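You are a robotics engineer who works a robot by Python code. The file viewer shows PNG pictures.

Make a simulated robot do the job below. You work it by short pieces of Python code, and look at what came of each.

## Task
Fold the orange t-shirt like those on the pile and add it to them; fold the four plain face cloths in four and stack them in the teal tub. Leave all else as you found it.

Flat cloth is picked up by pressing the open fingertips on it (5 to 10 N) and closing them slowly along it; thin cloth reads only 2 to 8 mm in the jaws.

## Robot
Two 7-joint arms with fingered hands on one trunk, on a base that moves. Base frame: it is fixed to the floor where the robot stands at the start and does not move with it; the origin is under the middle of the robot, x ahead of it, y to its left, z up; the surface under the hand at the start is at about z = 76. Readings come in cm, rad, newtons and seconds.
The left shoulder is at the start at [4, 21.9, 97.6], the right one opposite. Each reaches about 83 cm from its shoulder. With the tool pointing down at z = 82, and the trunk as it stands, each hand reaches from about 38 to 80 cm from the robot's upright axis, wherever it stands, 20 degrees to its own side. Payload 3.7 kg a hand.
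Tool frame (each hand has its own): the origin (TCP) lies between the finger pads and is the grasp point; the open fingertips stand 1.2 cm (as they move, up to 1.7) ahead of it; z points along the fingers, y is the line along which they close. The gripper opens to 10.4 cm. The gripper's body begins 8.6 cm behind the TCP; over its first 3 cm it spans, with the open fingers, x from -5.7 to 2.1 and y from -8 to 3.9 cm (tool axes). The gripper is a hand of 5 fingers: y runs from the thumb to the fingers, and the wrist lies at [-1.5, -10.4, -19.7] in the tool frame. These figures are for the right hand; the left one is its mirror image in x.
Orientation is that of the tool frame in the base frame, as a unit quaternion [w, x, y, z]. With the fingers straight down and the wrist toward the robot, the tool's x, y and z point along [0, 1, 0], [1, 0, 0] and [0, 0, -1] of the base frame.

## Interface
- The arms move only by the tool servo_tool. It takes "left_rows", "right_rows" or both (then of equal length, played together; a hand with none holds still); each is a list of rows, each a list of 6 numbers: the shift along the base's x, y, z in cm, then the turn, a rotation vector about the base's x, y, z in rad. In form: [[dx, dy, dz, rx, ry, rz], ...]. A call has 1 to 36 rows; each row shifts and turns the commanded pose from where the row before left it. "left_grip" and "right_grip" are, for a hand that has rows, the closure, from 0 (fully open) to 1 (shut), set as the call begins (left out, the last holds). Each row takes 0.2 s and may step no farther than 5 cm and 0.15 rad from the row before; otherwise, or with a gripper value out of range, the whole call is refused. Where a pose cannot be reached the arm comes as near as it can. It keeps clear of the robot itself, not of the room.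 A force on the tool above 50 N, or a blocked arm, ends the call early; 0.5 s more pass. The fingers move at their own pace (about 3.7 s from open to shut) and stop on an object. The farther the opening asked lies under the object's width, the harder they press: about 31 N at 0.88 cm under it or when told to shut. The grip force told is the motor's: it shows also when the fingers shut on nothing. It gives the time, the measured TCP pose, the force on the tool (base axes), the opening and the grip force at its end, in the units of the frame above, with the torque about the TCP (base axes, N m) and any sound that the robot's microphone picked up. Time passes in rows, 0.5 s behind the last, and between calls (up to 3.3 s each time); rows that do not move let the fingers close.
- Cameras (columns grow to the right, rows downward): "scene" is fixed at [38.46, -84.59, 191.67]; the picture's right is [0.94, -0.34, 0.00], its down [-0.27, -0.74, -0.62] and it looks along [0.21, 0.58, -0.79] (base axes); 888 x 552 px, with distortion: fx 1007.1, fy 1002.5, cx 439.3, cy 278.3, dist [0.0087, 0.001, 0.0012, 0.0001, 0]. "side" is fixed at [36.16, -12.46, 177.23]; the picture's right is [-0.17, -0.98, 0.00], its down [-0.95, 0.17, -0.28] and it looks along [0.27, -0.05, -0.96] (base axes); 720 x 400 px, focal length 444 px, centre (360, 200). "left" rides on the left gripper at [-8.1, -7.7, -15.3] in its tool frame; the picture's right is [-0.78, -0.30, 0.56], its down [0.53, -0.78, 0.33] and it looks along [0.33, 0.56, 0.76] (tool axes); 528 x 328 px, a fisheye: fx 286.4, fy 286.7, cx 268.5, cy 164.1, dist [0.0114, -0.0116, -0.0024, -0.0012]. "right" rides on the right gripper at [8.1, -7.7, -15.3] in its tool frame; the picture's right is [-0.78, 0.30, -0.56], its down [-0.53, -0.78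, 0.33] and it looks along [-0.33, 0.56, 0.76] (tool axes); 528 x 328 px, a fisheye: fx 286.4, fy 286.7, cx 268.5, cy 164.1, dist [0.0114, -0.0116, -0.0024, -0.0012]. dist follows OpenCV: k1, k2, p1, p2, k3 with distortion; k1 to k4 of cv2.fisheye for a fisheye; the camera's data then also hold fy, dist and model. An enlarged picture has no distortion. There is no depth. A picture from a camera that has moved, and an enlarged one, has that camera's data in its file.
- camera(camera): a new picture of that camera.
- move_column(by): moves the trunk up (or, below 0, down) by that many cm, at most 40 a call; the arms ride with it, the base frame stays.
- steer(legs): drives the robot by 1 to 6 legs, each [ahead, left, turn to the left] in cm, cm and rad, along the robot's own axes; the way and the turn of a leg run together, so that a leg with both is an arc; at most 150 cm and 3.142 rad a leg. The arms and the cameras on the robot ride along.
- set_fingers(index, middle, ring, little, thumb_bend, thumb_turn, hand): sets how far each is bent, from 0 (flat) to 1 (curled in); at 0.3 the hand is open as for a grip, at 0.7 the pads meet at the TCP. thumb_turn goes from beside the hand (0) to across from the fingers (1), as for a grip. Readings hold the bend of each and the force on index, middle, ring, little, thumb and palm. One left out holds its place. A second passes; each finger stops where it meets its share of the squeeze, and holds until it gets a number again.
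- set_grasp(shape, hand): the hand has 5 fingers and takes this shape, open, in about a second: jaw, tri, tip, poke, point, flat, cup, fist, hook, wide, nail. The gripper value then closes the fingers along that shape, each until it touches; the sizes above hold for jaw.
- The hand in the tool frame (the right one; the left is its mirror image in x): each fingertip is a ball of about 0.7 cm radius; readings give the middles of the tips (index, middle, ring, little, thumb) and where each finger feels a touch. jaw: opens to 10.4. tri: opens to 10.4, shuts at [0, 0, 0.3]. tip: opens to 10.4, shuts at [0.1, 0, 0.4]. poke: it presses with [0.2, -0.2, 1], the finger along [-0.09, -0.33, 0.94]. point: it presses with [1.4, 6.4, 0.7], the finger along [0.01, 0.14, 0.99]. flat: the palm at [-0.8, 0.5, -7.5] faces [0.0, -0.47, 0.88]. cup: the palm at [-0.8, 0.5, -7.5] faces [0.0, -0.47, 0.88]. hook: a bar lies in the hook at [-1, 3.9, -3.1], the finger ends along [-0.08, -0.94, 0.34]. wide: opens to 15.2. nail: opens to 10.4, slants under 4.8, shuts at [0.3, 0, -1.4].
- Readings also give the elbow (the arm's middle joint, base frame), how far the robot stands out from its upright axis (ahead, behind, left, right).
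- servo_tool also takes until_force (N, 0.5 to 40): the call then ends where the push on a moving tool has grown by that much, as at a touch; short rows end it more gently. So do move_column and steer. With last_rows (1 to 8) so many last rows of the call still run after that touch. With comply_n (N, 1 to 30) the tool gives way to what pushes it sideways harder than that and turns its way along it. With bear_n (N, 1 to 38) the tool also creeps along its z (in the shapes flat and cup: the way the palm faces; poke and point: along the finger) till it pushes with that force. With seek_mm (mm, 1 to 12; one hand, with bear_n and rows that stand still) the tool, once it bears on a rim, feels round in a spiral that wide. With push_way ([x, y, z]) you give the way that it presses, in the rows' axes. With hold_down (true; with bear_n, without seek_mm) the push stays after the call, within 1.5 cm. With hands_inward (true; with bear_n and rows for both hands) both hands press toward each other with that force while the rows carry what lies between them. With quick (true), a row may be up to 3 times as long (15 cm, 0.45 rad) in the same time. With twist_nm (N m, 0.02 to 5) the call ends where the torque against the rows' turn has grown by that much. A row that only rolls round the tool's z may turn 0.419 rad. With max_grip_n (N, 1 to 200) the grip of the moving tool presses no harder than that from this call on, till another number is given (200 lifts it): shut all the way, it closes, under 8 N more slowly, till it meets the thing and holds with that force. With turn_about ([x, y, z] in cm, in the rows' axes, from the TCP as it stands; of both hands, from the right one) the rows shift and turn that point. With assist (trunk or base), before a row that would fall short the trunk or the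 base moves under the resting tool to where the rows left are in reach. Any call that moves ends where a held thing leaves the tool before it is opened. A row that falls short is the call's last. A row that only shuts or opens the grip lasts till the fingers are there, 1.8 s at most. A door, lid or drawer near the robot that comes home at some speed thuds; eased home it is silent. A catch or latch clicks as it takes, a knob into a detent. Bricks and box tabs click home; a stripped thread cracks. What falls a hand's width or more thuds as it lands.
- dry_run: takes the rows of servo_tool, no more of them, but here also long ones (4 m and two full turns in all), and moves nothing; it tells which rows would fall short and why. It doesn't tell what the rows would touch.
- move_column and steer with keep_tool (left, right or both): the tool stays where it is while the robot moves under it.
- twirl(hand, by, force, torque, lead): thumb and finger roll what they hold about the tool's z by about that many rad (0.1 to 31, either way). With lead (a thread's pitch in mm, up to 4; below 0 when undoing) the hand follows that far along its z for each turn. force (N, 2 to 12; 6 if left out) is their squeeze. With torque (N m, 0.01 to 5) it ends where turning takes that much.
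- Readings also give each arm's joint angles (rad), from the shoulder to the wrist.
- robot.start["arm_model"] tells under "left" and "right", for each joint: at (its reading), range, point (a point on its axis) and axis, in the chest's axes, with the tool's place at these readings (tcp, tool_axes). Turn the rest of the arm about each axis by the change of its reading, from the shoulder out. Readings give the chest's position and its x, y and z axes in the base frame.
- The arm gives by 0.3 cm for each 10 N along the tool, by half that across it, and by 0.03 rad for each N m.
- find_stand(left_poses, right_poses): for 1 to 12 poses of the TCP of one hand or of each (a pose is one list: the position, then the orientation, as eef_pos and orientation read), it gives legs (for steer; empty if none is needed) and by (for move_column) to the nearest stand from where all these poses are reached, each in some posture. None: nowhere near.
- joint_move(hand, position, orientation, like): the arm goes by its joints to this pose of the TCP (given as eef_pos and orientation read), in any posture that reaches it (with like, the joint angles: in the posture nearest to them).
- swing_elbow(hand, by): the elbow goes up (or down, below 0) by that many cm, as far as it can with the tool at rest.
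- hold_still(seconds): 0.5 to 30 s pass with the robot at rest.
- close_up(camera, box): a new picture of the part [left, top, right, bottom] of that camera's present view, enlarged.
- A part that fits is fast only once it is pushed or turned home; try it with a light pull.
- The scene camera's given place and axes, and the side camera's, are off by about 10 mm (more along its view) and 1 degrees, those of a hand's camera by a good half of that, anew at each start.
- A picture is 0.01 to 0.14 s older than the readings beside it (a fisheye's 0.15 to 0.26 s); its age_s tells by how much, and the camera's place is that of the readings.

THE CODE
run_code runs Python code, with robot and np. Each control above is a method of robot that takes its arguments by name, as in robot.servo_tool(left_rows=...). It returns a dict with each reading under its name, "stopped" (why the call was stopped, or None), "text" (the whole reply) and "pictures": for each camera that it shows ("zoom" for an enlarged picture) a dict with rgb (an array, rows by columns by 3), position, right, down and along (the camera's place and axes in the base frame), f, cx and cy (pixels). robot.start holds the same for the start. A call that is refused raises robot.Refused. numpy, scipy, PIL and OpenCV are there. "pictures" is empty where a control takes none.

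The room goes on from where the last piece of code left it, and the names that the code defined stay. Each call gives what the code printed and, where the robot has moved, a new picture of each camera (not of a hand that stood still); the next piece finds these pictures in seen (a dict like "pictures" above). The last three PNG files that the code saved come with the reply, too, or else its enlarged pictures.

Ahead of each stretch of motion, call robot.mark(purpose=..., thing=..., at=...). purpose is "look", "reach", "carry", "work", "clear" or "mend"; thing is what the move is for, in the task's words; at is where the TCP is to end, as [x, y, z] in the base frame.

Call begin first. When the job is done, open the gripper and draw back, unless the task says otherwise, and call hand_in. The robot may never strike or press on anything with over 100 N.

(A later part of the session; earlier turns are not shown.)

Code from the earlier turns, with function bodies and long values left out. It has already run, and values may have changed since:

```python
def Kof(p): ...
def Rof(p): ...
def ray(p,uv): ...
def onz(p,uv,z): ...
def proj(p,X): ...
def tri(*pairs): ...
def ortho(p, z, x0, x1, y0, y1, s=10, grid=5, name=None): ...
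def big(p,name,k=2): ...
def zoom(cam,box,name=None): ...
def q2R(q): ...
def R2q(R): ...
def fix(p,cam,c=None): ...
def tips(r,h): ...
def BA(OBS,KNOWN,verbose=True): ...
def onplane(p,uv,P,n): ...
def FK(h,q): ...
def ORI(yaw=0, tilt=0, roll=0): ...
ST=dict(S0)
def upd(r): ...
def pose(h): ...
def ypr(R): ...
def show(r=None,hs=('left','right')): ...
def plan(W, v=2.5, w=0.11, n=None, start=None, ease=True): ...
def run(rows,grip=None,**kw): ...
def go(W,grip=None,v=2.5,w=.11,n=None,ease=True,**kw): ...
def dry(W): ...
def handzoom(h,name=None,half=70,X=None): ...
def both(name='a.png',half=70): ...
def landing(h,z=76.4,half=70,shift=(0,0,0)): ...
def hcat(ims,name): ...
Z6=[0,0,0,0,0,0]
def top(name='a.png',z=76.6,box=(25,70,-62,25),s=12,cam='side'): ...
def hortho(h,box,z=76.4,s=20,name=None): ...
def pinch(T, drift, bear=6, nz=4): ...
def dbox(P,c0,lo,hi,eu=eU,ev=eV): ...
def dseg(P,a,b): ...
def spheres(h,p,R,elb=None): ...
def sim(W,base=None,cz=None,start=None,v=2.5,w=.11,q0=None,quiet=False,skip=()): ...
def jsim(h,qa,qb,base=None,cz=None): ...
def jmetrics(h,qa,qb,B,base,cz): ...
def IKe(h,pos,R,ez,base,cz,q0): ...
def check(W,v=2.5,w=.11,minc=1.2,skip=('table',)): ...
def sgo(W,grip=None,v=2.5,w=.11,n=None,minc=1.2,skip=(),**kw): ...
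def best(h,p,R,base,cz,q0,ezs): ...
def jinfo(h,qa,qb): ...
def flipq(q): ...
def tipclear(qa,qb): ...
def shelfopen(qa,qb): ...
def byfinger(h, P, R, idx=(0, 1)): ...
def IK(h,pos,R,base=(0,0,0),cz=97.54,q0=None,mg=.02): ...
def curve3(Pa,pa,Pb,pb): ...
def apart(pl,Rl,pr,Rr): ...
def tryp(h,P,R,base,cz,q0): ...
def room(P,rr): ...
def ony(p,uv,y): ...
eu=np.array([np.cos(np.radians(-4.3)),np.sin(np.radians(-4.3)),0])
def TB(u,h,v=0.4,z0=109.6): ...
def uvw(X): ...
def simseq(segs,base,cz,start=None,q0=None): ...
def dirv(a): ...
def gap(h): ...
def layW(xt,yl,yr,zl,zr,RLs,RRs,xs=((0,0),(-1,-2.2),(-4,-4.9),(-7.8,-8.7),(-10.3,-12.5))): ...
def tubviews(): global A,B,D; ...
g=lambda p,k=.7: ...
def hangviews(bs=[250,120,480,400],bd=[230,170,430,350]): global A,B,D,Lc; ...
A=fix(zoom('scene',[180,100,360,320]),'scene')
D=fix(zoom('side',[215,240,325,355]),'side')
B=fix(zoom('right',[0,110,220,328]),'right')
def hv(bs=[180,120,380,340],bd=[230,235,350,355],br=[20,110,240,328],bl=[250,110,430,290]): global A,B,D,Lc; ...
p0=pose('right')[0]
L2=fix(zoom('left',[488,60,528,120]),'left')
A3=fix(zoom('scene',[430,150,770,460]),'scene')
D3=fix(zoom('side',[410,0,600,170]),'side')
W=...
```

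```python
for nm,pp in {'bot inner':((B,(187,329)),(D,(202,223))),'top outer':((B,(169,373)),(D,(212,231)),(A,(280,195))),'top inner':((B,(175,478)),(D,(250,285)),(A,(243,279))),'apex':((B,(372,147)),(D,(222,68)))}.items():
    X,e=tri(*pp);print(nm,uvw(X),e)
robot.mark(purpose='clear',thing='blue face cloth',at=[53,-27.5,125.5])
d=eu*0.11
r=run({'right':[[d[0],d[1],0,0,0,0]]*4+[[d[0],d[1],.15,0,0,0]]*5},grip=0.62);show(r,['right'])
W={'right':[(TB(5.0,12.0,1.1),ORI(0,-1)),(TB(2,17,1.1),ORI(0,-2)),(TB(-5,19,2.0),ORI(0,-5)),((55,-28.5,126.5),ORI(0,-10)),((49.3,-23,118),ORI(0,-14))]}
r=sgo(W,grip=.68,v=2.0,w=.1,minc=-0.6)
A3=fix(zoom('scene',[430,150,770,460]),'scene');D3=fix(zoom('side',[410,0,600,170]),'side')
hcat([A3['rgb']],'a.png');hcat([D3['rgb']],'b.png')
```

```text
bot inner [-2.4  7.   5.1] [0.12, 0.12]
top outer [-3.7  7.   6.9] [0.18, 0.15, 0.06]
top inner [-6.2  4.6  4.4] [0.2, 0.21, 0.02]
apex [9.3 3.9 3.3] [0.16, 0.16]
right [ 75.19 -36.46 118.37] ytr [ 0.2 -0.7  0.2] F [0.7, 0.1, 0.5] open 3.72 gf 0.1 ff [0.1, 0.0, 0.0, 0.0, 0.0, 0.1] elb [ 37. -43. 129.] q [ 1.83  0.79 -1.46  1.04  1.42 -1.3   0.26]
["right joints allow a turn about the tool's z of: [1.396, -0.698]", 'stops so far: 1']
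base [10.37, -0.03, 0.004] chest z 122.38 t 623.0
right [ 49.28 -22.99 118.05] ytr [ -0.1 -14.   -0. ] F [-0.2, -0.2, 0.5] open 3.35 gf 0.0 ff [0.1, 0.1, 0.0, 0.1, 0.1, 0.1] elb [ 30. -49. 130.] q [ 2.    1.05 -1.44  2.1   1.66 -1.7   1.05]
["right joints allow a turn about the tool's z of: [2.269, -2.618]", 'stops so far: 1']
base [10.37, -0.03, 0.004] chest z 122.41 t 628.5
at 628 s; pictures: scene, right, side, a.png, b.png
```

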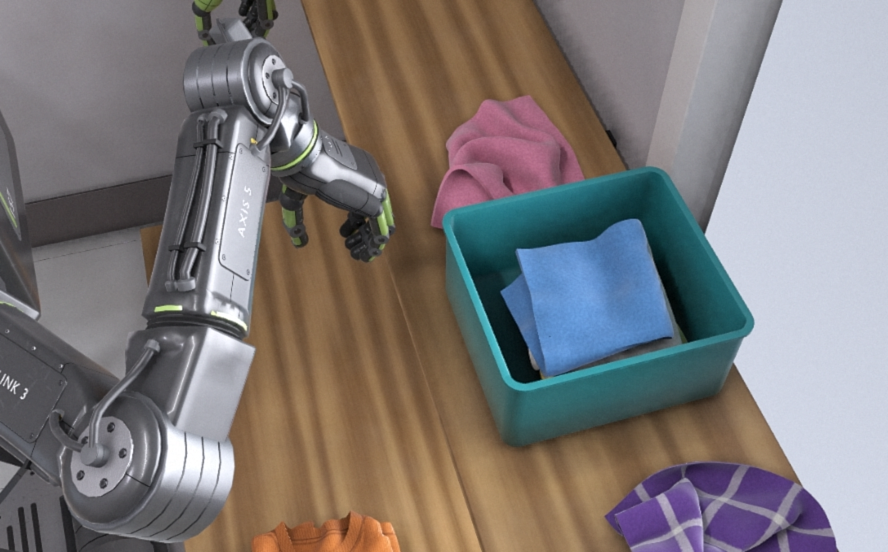

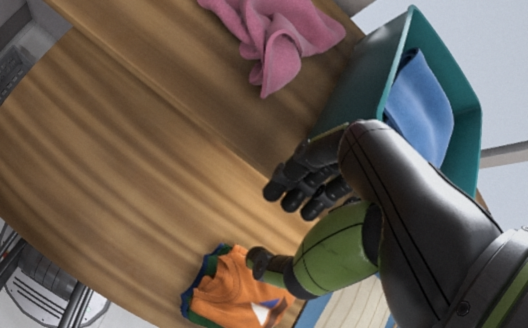

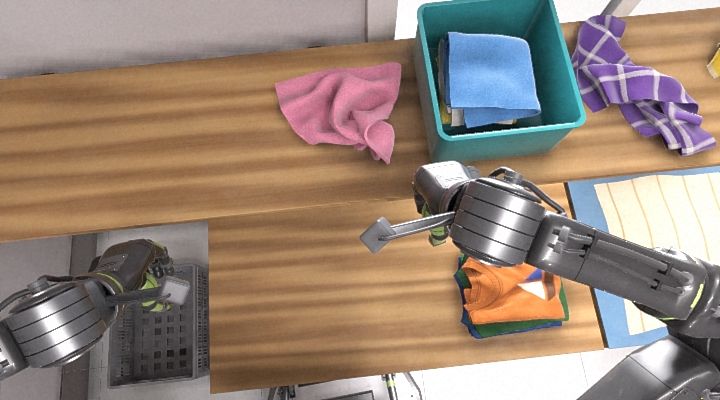

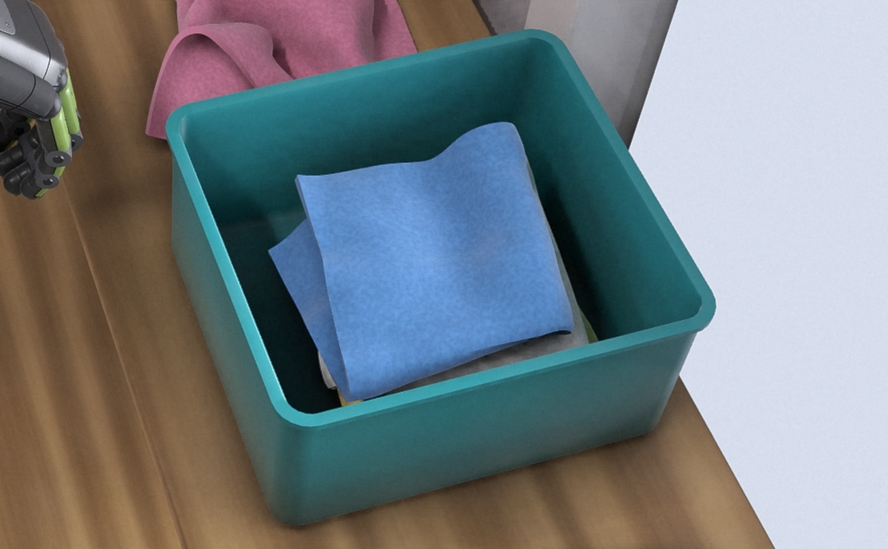

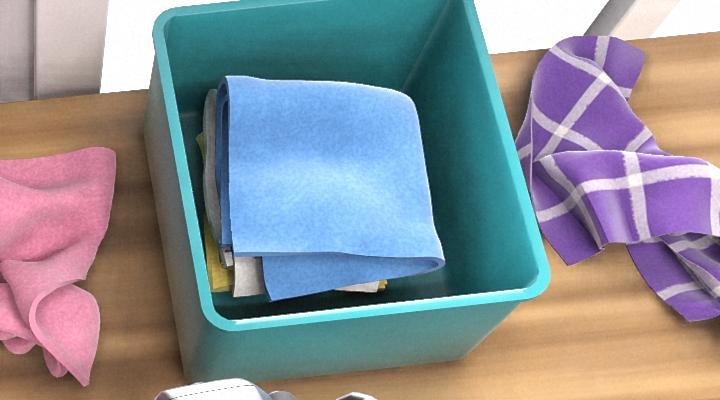

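```python
top('a.png',z=110.4,box=(58,88,-28,2),s=26)
A3=fix(zoom('scene',[410,80,600,240]),'scene');B3=fix(zoom('right',[190,0,370,120]),'right');hcat([A3['rgb'],B3['rgb']],'b.png')
```

```text
at 628 s; pictures: a.png, b.png
```

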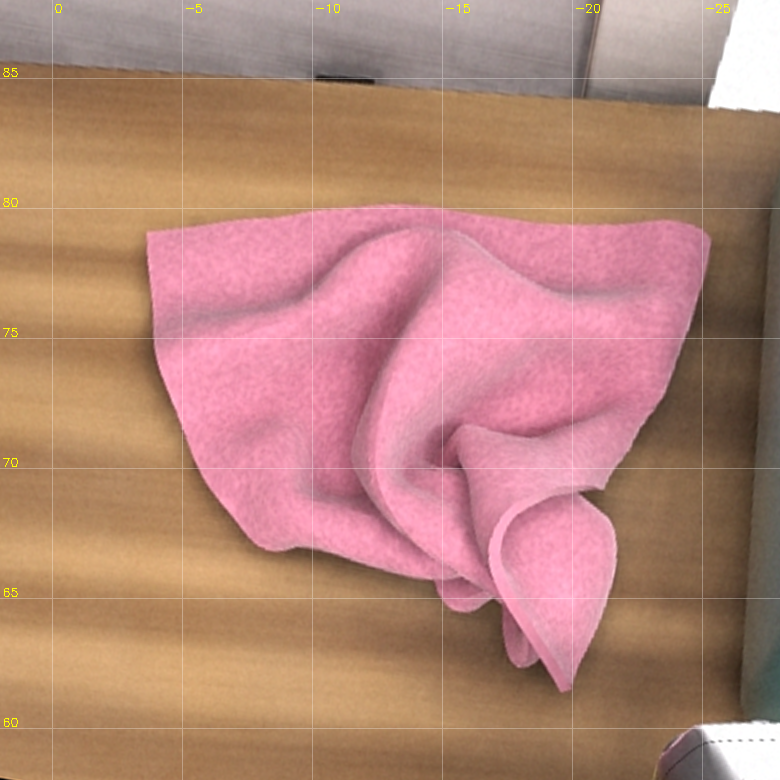

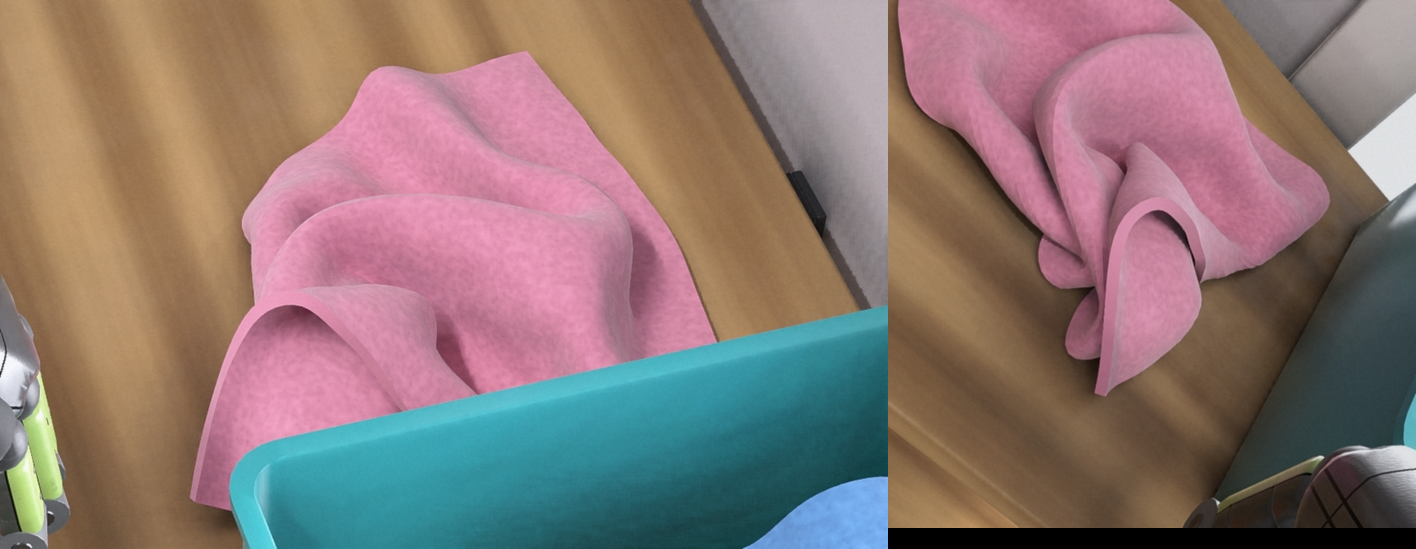

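```python
D3=fix(zoom('side',[265,50,415,170]),'side');hcat([D3['rgb']],'a.png')
XC=np.array([79.1,-3.7,110.4]);uv=proj(D3,XC)[0];print(uv,tri((D3,uv),(A3,(527,52))))
ed=[proj(D3,(x,y,110.4))[0] for x,y in [(79.1,-3.7),(77,-3.8),(75,-3.95),(73,-4.5),(71,-5.3),(69,-6.3),(67,-8)]]
for X,e in curve3(A3,[(500,58),(470,70),(440,73),(410,68),(383,67),(362,88),(345,122),(300,152),(270,178)],D3,ed): print(X,e)
RL=ORI(3,2)
segs=[('reach',{'left':[((53,12,118),ORI(3,-10)),((65,2,119),ORI(3,-2)),((74.5,-5,116),RL),((76.2,-5.7,111.3),RL)]}),
('drag',{'left':[((75.5,-3,112.5),ORI(3,2,-8)),((72.5,5.5,112.5),ORI(3,2,-22))],'right':[((56,-21,119),ORI(0,-8)),((64,-18,118),ORI(0,0))]}),
('rpinch',{'right':[((72,-15.5,114),ORI(0,2)),((72.5,-15.3,111.3),ORI(0,2))]})]
simseq(segs,ST['robot x, y, heading'],ST['chest position'][2]);
```

```text
[142.99759895 110.04860843] (array([ 79.59,  -3.61, 109.49]), [0.08, 0.08])
[ 78.48  -3.66 109.52] [0.0, 0.0]
[ 77.35  -3.71 109.37] [0.0, 0.0]
[ 76.15  -3.82 109.69] [0.01, 0.01]
[ 74.95  -3.96 110.43] [0.01, 0.01]
[ 73.81  -4.25 111.06] [0.01, 0.01]
[ 72.97  -4.5  110.6 ] [0.01, 0.01]
[ 72.22  -4.9  109.63] [0.0, 0.0]
[ 70.23  -5.8  109.7 ] [0.0, 0.0]
[ 68.83  -6.66 109.74] [0.0, 0.0]
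reach: l e0.0 j2 -0.12 j4 0.78..2.17 j6 -1.51..-1.18 {} |  apart 9.5
drag: l e0.0 j2 -0.09 j4 0.82..1.47 j6 -1.16..-0.93 {} | r e0.0 j2 0.78 j4 1.76..2.05 j6 -1.68..-1.45 {'tub': 0.7} |  apart 9.4
rpinch: r e0.0 j2 0.60 j4 1.47..1.68 j6 -1.43..-1.25 {} |  apart 5.4
at 628 s; pictures: a.png
```

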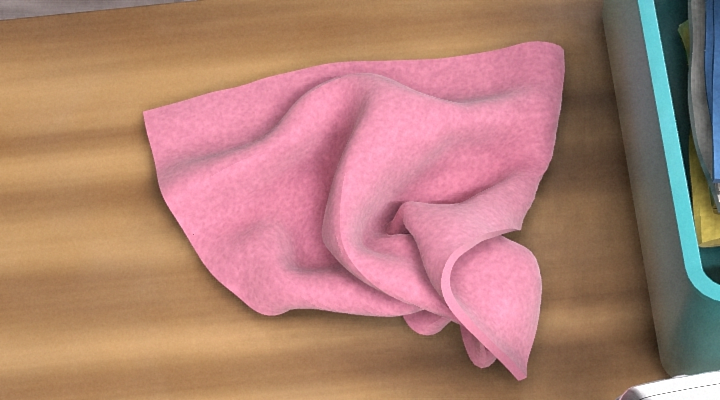

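```python
robot.mark(purpose='reach',thing='pink face cloth corner',at=[76.4,-5.7,111])
W={'left':[((53,12,117.5),ORI(3,-10)),((65,2,119),ORI(3,-2)),((74.5,-5,116.3),RL),((76.4,-5.7,113.4),RL)]}
r=sgo(W,v=2.3,minc=1.0)
hcat([landing('left',z=109.9,half=80)],'a.png')
Lc=fix(handzoom('left',half=80),'left')
```

```text
left [ 76.34  -5.59 113.43] ytr [2.9 1.8 0.1] F [-0.4, 0.4, -0.3] open 3.4 gf 0.0 ff [0.0, 0.0, 0.0, 0.1, 0.0, 0.0] elb [ 45.  17. 130.] q [ 1.81 -0.09 -1.66  0.8   1.26 -1.27  1.  ]
["left joints allow a turn about the tool's z of: [1.047, -0.349]", 'stops so far: 1']
base [10.37, -0.03, 0.004] chest z 122.4 t 633.6
at 634 s; pictures: scene, left, side, a.png
```

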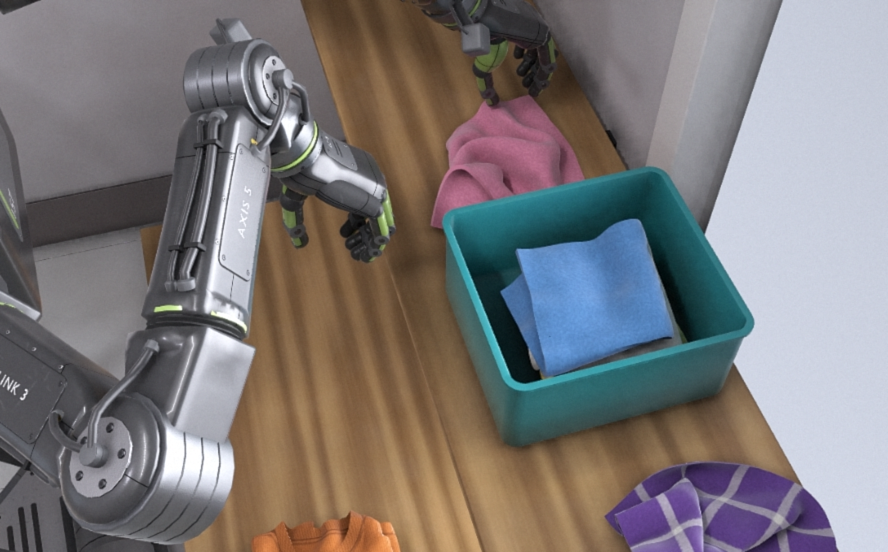

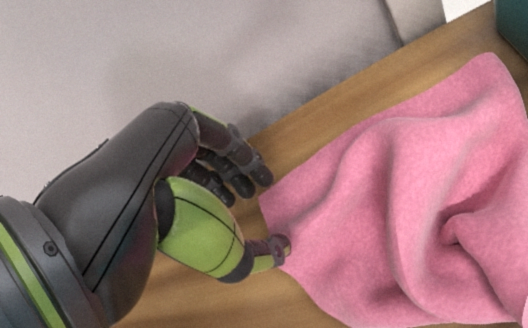

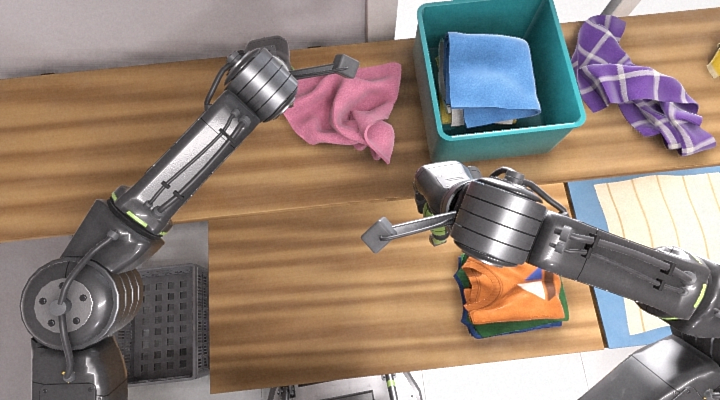

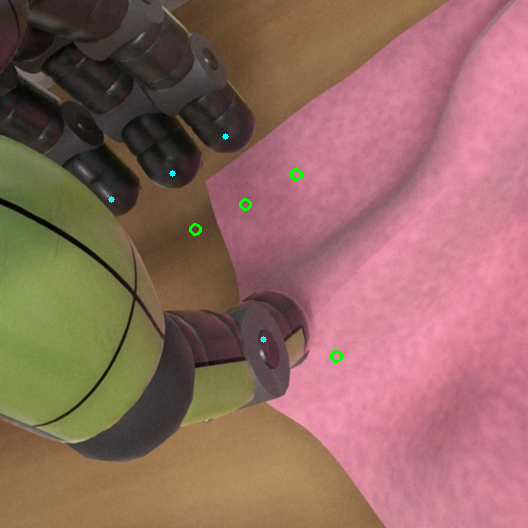

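```python
r=sgo({'left':[((76.8,-5.6,111.4),RL)]},v=0.9,minc=0.3)
r=run({'left':[Z6]*5},bear_n=6);show(r,['left'])
hcat([landing('left',z=109.7,half=70)],'a.png')
```

```text
left [ 76.84  -5.6  111.41] ytr [2.9 1.8 0.3] F [-0.3, 0.6, 0.1] open 3.42 gf 0.0 ff [0.0, 0.0, 0.1, 0.1, 0.0, 0.0] elb [ 45.  17. 129.] q [ 1.78 -0.1  -1.66  0.79  1.23 -1.24  1.01]
["left joints allow a turn about the tool's z of: [1.047, -0.349]", 'stops so far: 1']
base [10.37, -0.03, 0.004] chest z 122.4 t 634.7
left [ 76.81  -5.59 111.23] ytr [ 2.9  1.8 -0. ] F [-0.1, 0.0, 6.2] open 3.37 gf 0.0 ff [0.1, 0.1, 0.1, 0.0, 0.1, 0.1] elb [ 45.  17. 128.] q [ 1.77 -0.1  -1.66  0.79  1.23 -1.24  1.01]
["left joints allow a turn about the tool's z of: [1.047, -0.349]", 'stops so far: 1']
base [10.37, -0.03, 0.003] chest z 122.41 t 636.0
at 636 s; pictures: scene, left, side, a.png
```

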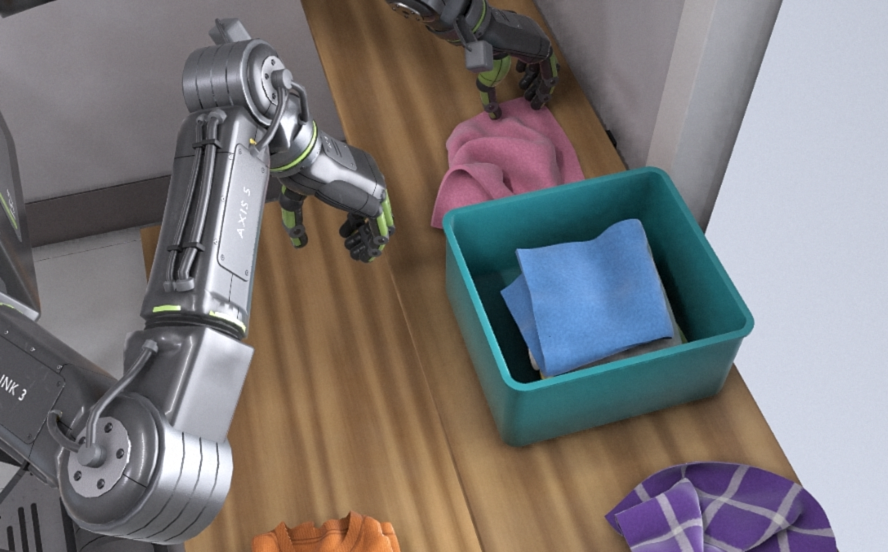

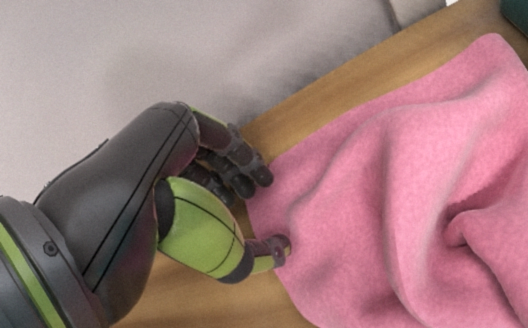

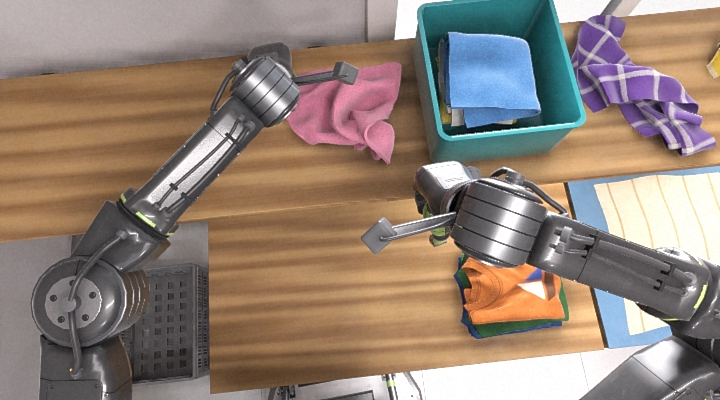

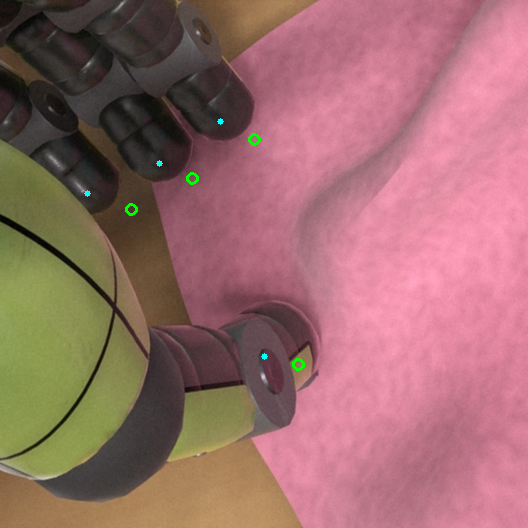

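```python
r=run({'left':[Z6]*8},grip=1.0,bear_n=6);show(r,['left']);print(gap('left'))
z=handzoom('left',half=70);hcat([z['rgb']],'a.png')
```

```text
left [ 76.82  -5.47 111.22] ytr [3.  2.1 0.1] F [0.0, 1.1, 5.8] open 0.0 gf 31.0 ff [0.1, 0.1, 0.0, 0.0, 0.0, 0.0] elb [ 45.  17. 128.] q [ 1.77 -0.09 -1.66  0.8   1.22 -1.24  1.02]
["left joints allow a turn about the tool's z of: [1.047, -0.349]", 'stops so far: 1']
base [10.37, -0.03, 0.003] chest z 122.41 t 639.3
0.01
at 639 s; pictures: scene, left, side, a.png
```

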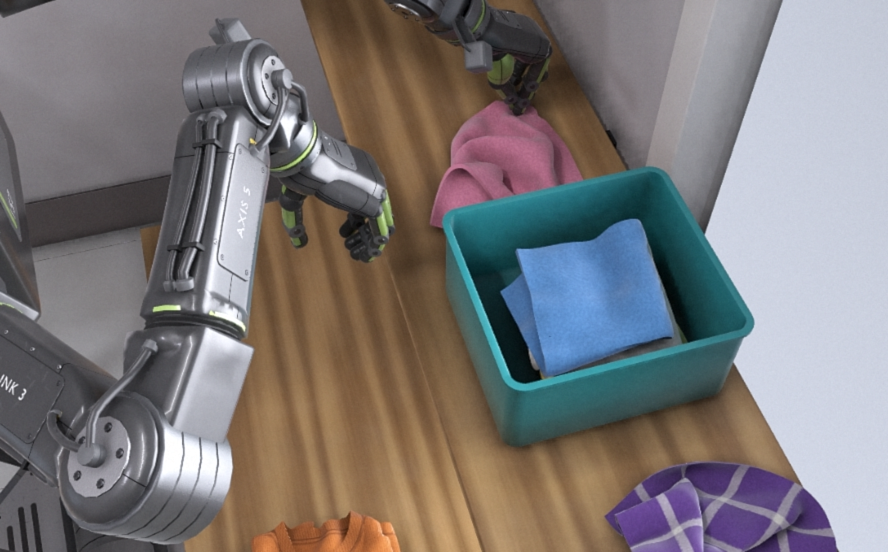

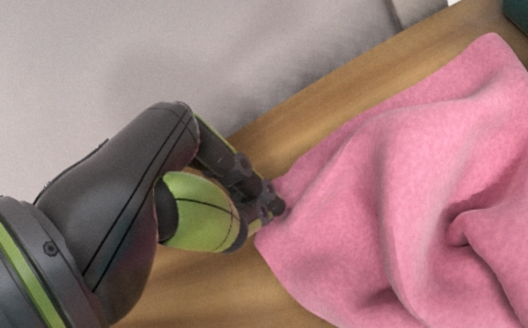

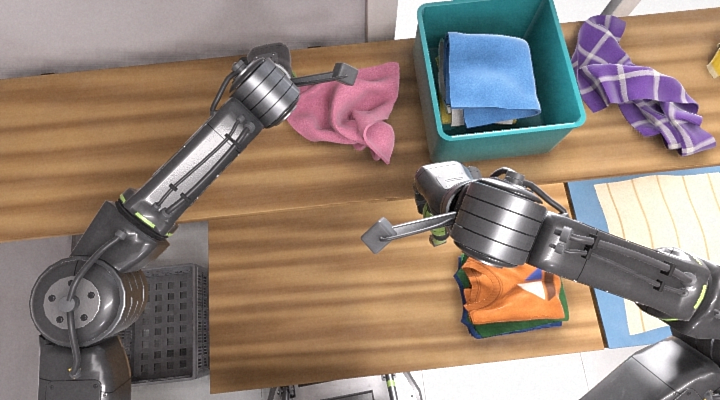

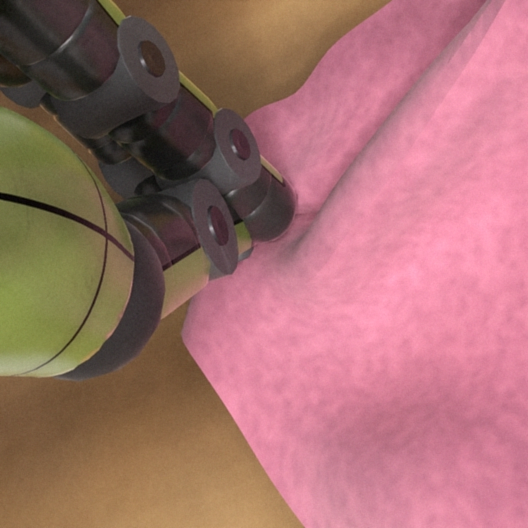

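```python
robot.mark(purpose='mend',thing='pink face cloth corner: pinch again',at=[75.5,-5.7,111.2])
rows=plan({'left':[((76.2,-5.6,113.6),ORI(3,4.5))]},n=4)['left']+[Z6]*2
r=run({'left':rows},grip=.67);show(r,['left'])
A3=fix(zoom('scene',[440,70,570,170]),'scene');Lc=fix(handzoom('left',half=80),'left')
hcat([landing('left',z=110.0,half=80),A3['rgb']],'a.png')
```

```text
left [ 76.19  -5.72 113.28] ytr [ 3.1  4.3 -0. ] F [-0.6, 0.4, -0.2] open 3.47 gf 0.1 ff [0.0, 0.1, 0.0, 0.0, 0.0, 0.0] elb [ 45.  18. 130.] q [ 1.81 -0.06 -1.66  0.89  1.2  -1.26  1.08]
["left joints allow a turn about the tool's z of: [1.222, -0.524]", 'stops so far: 1']
base [10.37, -0.03, 0.004] chest z 122.42 t 640.6
at 641 s; pictures: scene, left, side, a.png
```

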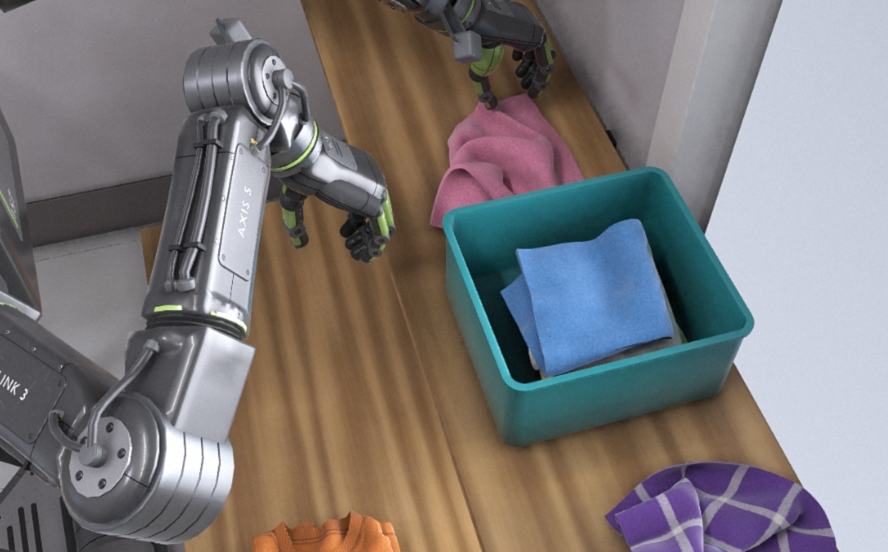

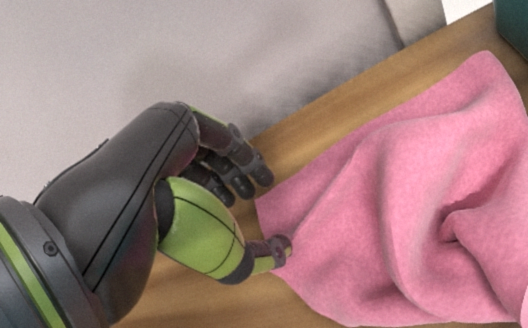

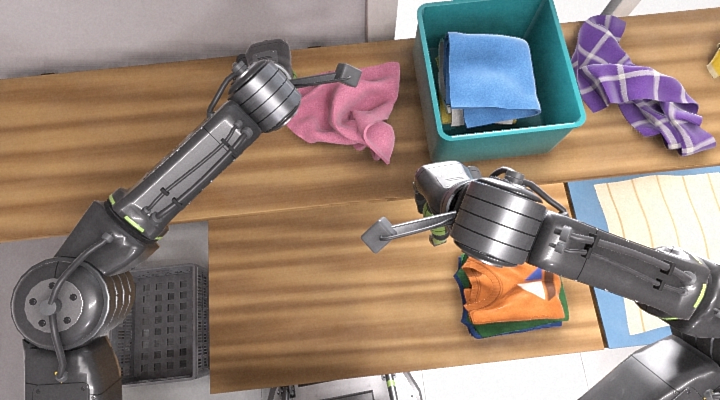

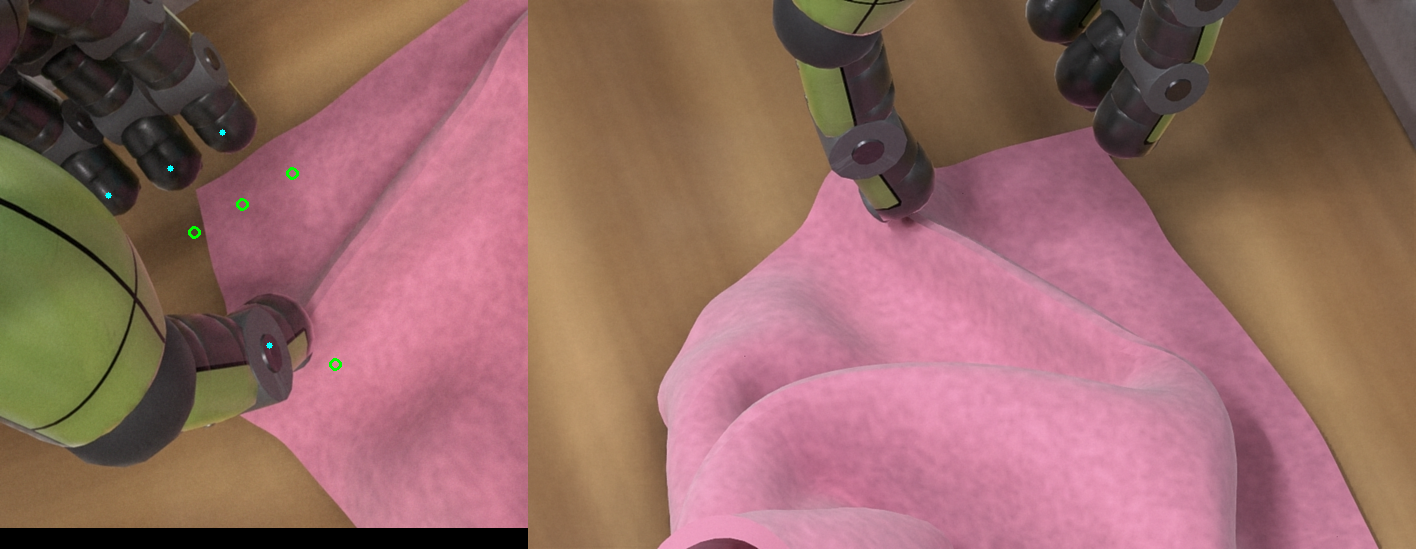

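```python
print(ST['left_torque'],ST['left_wrist_force'])
T0=np.array(ST['left_torque'])
RL=ORI(3,4)
r=sgo({'left':[((75.2,-5.8,112.7),RL),((75.1,-5.8,111.5),RL)]},v=0.9,minc=0.3)
r=run({'left':[Z6]*4},bear_n=7);show(r,['left']);print(np.array(ST['left_torque'])-T0,tips(ST,'left').round(2))
hcat([landing('left',z=110.0,half=70)],'a.png')
```

```text
[-0.04, -0.11, -0.02] [-0.6, 0.4, -0.2]
left [ 75.12  -5.81 111.53] ytr [ 3.   4.3 -0. ] F [-0.3, 0.6, 0.1] open 3.47 gf 0.1 ff [0.1, 0.1, 0.0, 0.1, 0.0, 0.1] elb [ 46.  19. 128.] q [ 1.76 -0.03 -1.62  0.98  1.12 -1.29  1.14]
["left joints allow a turn about the tool's z of: [1.396, -0.524]", 'stops so far: 1']
base [10.37, -0.03, 0.004] chest z 122.45 t 641.8
left [ 75.11  -5.83 111.35] ytr [ 3.   4.1 -0.2] F [-1.7, -0.2, 8.9] open 3.21 gf 0.0 ff [0.0, 0.1, 0.0, 0.0, 0.0, 0.0] elb [ 46.  19. 128.] q [ 1.76 -0.03 -1.62  0.97  1.12 -1.28  1.13]
["left joints allow a turn about the tool's z of: [1.222, -0.524]", 'stops so far: 1']
base [10.37, -0.03, 0.003] chest z 122.44 t 642.8
[-0.04  0.3   0.02] [[ 77.59  -6.31 111.19]
 [ 77.5   -4.63 111.13]
 [ 77.48  -2.93 111.53]
 [ 77.52  -1.54 112.71]
 [ 72.6   -5.93 110.88]]
at 643 s; pictures: scene, left, side, a.png
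```

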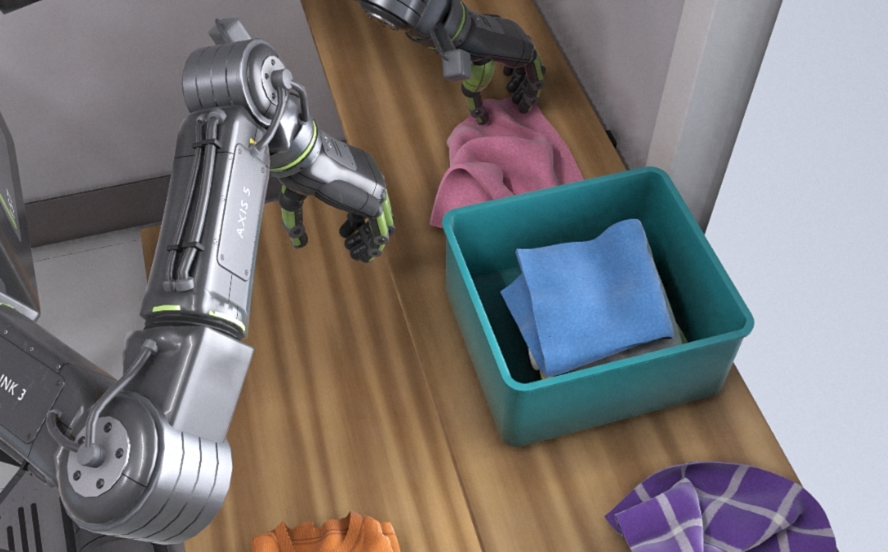

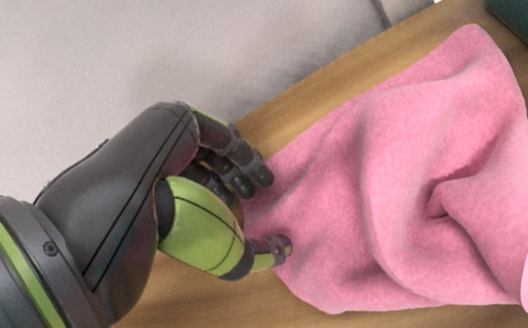

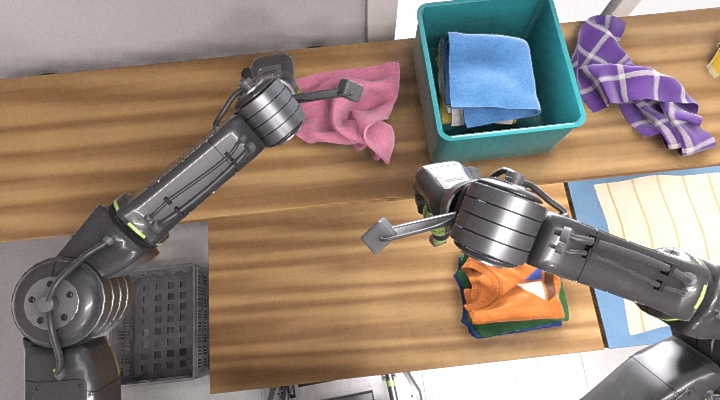

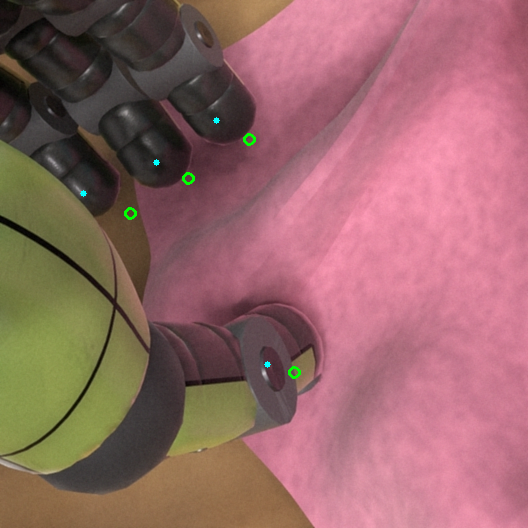

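```python
rv=np.radians(2.8)/3*np.array([-np.sin(np.radians(3)),np.cos(np.radians(3)),0])
r=run({'left':[[0,0,0,*rv]]*3+[Z6]*2},bear_n=7);show(r,['left']);print(np.array(ST['left_torque'])-T0,tips(ST,'left').round(2))
```

```text
left [ 75.12  -5.87 111.21] ytr [2.9 1.5 0.1] F [0.2, 0.5, 7.2] open 3.44 gf 0.0 ff [0.0, 0.0, 0.1, 0.1, 0.0, 0.0] elb [ 46.  18. 128.] q [ 1.75 -0.06 -1.6   0.91  1.16 -1.3   1.07]
["left joints allow a turn about the tool's z of: [1.222, -0.524]", 'stops so far: 1']
base [10.37, -0.03, 0.004] chest z 122.43 t 644.0
[-0.04  0.15 -0.03] [[ 77.59  -6.35 110.93]
 [ 77.5   -4.68 110.88]
 [ 77.5   -2.98 111.29]
 [ 77.59  -1.59 112.47]
 [ 72.59  -5.97 110.86]]
at 644 s; pictures: scene, side
```

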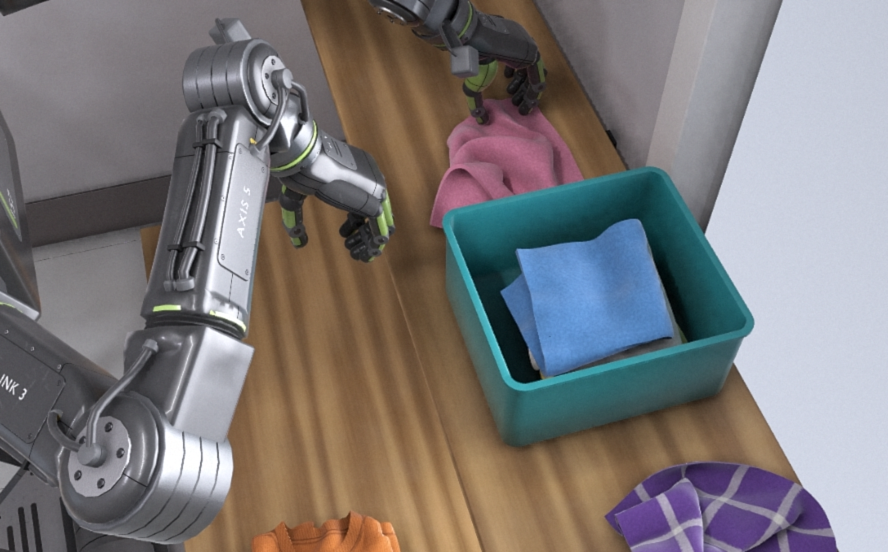

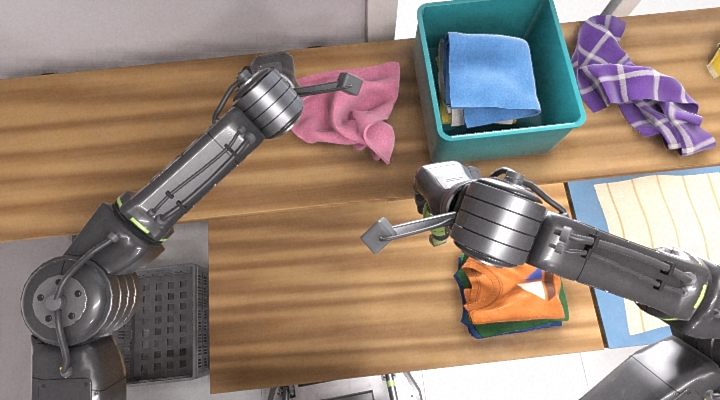

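```python
rv=np.radians(0.8)/2*np.array([-np.sin(np.radians(3)),np.cos(np.radians(3)),0])
r=run({'left':[[0,0,0,*rv]]*2+[Z6]*6},grip=1.0,bear_n=7);show(r,['left']);print(gap('left'))
z=handzoom('left',half=70);A3=fix(zoom('scene',[440,70,570,170]),'scene');hcat([z['rgb'],A3['rgb']],'a.png')
```

```text
left [ 75.11  -5.88 111.18] ytr [ 2.8  0.5 -0. ] F [-1.3, 0.3, 5.3] open 0.0 gf 30.8 ff [0.0, 0.0, 0.1, 0.0, 0.1, 0.1] elb [ 46.  18. 128.] q [ 1.75 -0.06 -1.59  0.88  1.17 -1.31  1.04]
["left joints allow a turn about the tool's z of: [1.222, -0.524]", 'stops so far: 1']
base [10.37, -0.03, 0.003] chest z 122.43 t 646.1
1.61
at 646 s; pictures: scene, left, side, a.png
```

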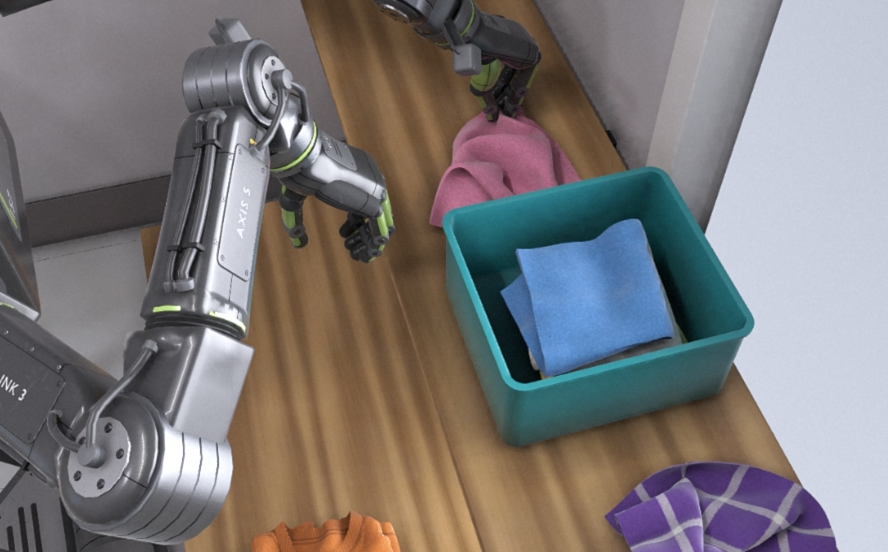

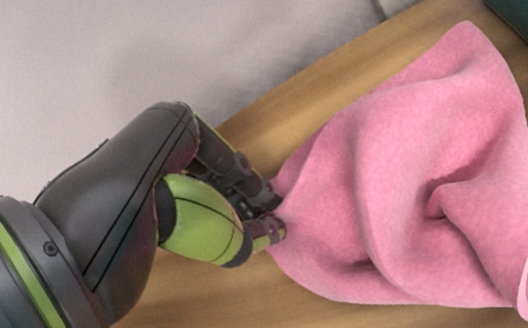

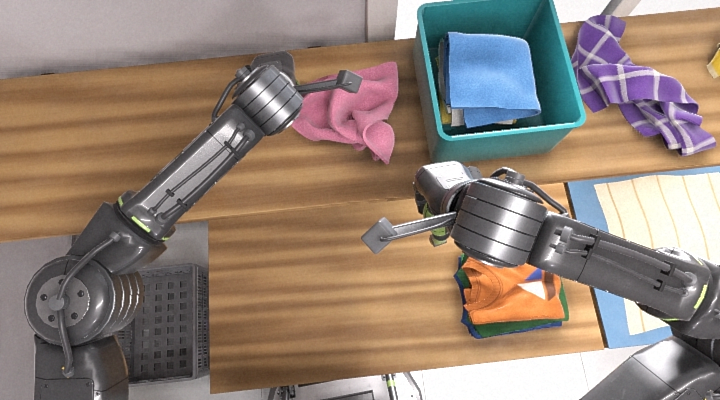

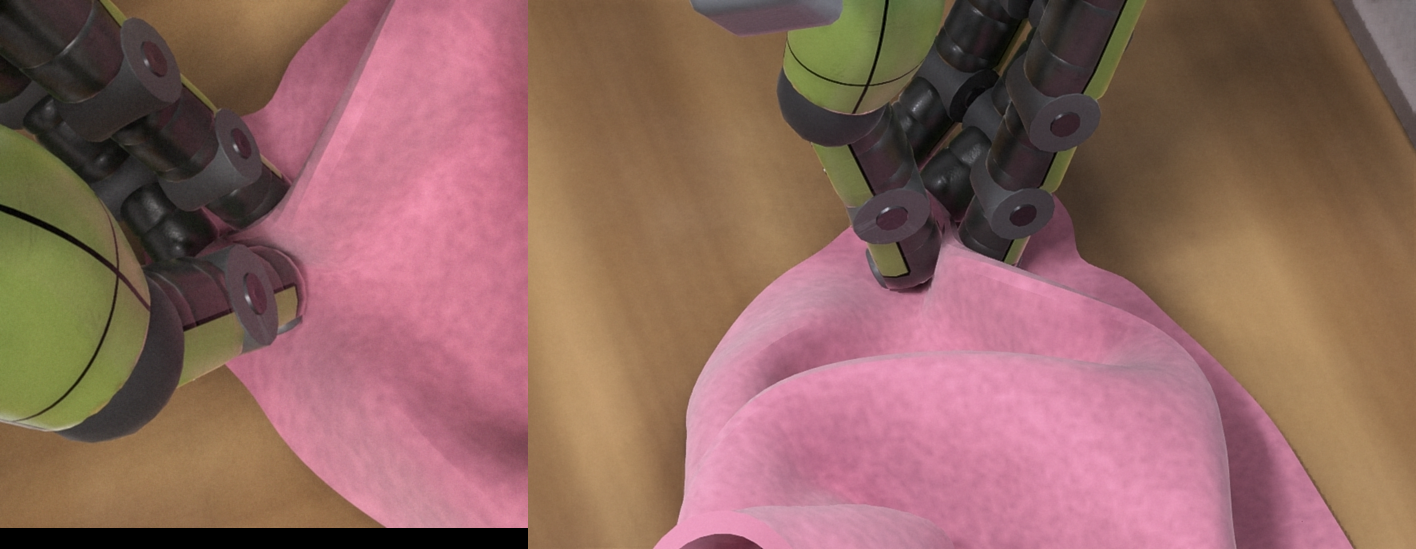

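```python
W={'left':[((74.7,-5,112.3),ORI(4,1,-3)),((72,0,112.7),ORI(11,1,-12)),((69,5.5,112.7),ORI(18,1,-21))],
   'right':[((50,-22,119),ORI(2,-13)),((54,-19.5,120),ORI(8,-9)),((60,-17.5,120),ORI(15,-4))]}
simseq([('drag',W),('rp',{'right':[((70,-16,117),ORI(22,1)),((74,-15.5,111.3),ORI(22,1))]})],ST['robot x, y, heading'],ST['chest position'][2])
robot.mark(purpose='work',thing='pink face cloth: draw it clear of the tub',at=[69,5.5,112.7])
r=sgo(W,v=1.4,w=.08,minc=0.8);print(gap('left'))
top('a.png',z=109.8,box=(56,88,-28,8),s=22)
A3=fix(zoom('scene',[410,50,600,240]),'scene');B3=fix(zoom('right',[100,0,400,200]),'right');hcat([A3['rgb'],B3['rgb']],'b.png')
```

```text
drag: l e0.0 j2 -0.03 j4 0.92..1.66 j6 -1.32..-1.30 {} | r e0.0 j2 0.84 j4 1.79..2.06 j6 -1.68..-1.45 {'tub': 2.9} |  apart 10.1
rp: r e0.0 j2 0.61 j4 1.31..1.74 j6 -1.42..-1.10 {} |  apart 7.0
left [ 69.12   5.5  112.44] ytr [ 18.3   0.7 -21.1] F [-0.2, 0.8, -0.3] open 0.0 gf 31.0 ff [0.1, 0.0, 0.0, 0.0, 0.0, 0.0] elb [ 42.  36. 126.] q [ 1.71  0.53 -1.51  1.68  1.06 -1.32  1.65]
right [ 60.01 -17.48 119.96] ytr [15.3 -4.2 -0.2] F [0.2, 0.0, 0.3] open 3.35 gf 0.1 ff [0.0, 0.0, 0.0, 0.0, 0.0, 0.0] elb [ 36. -44. 131.] q [ 1.94  0.83 -1.46  1.8   1.52 -1.46  0.74]
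["left joints allow a turn about the tool's z of: [2.618, -1.745]", "right joints allow a turn about the tool's z of: [2.269, -1.92]", 'stops so far: 1']
base [10.37, -0.03, 0.004] chest z 122.35 t 649.8
1.57
at 650 s; pictures: scene, right, left, side, a.png, b.png
```

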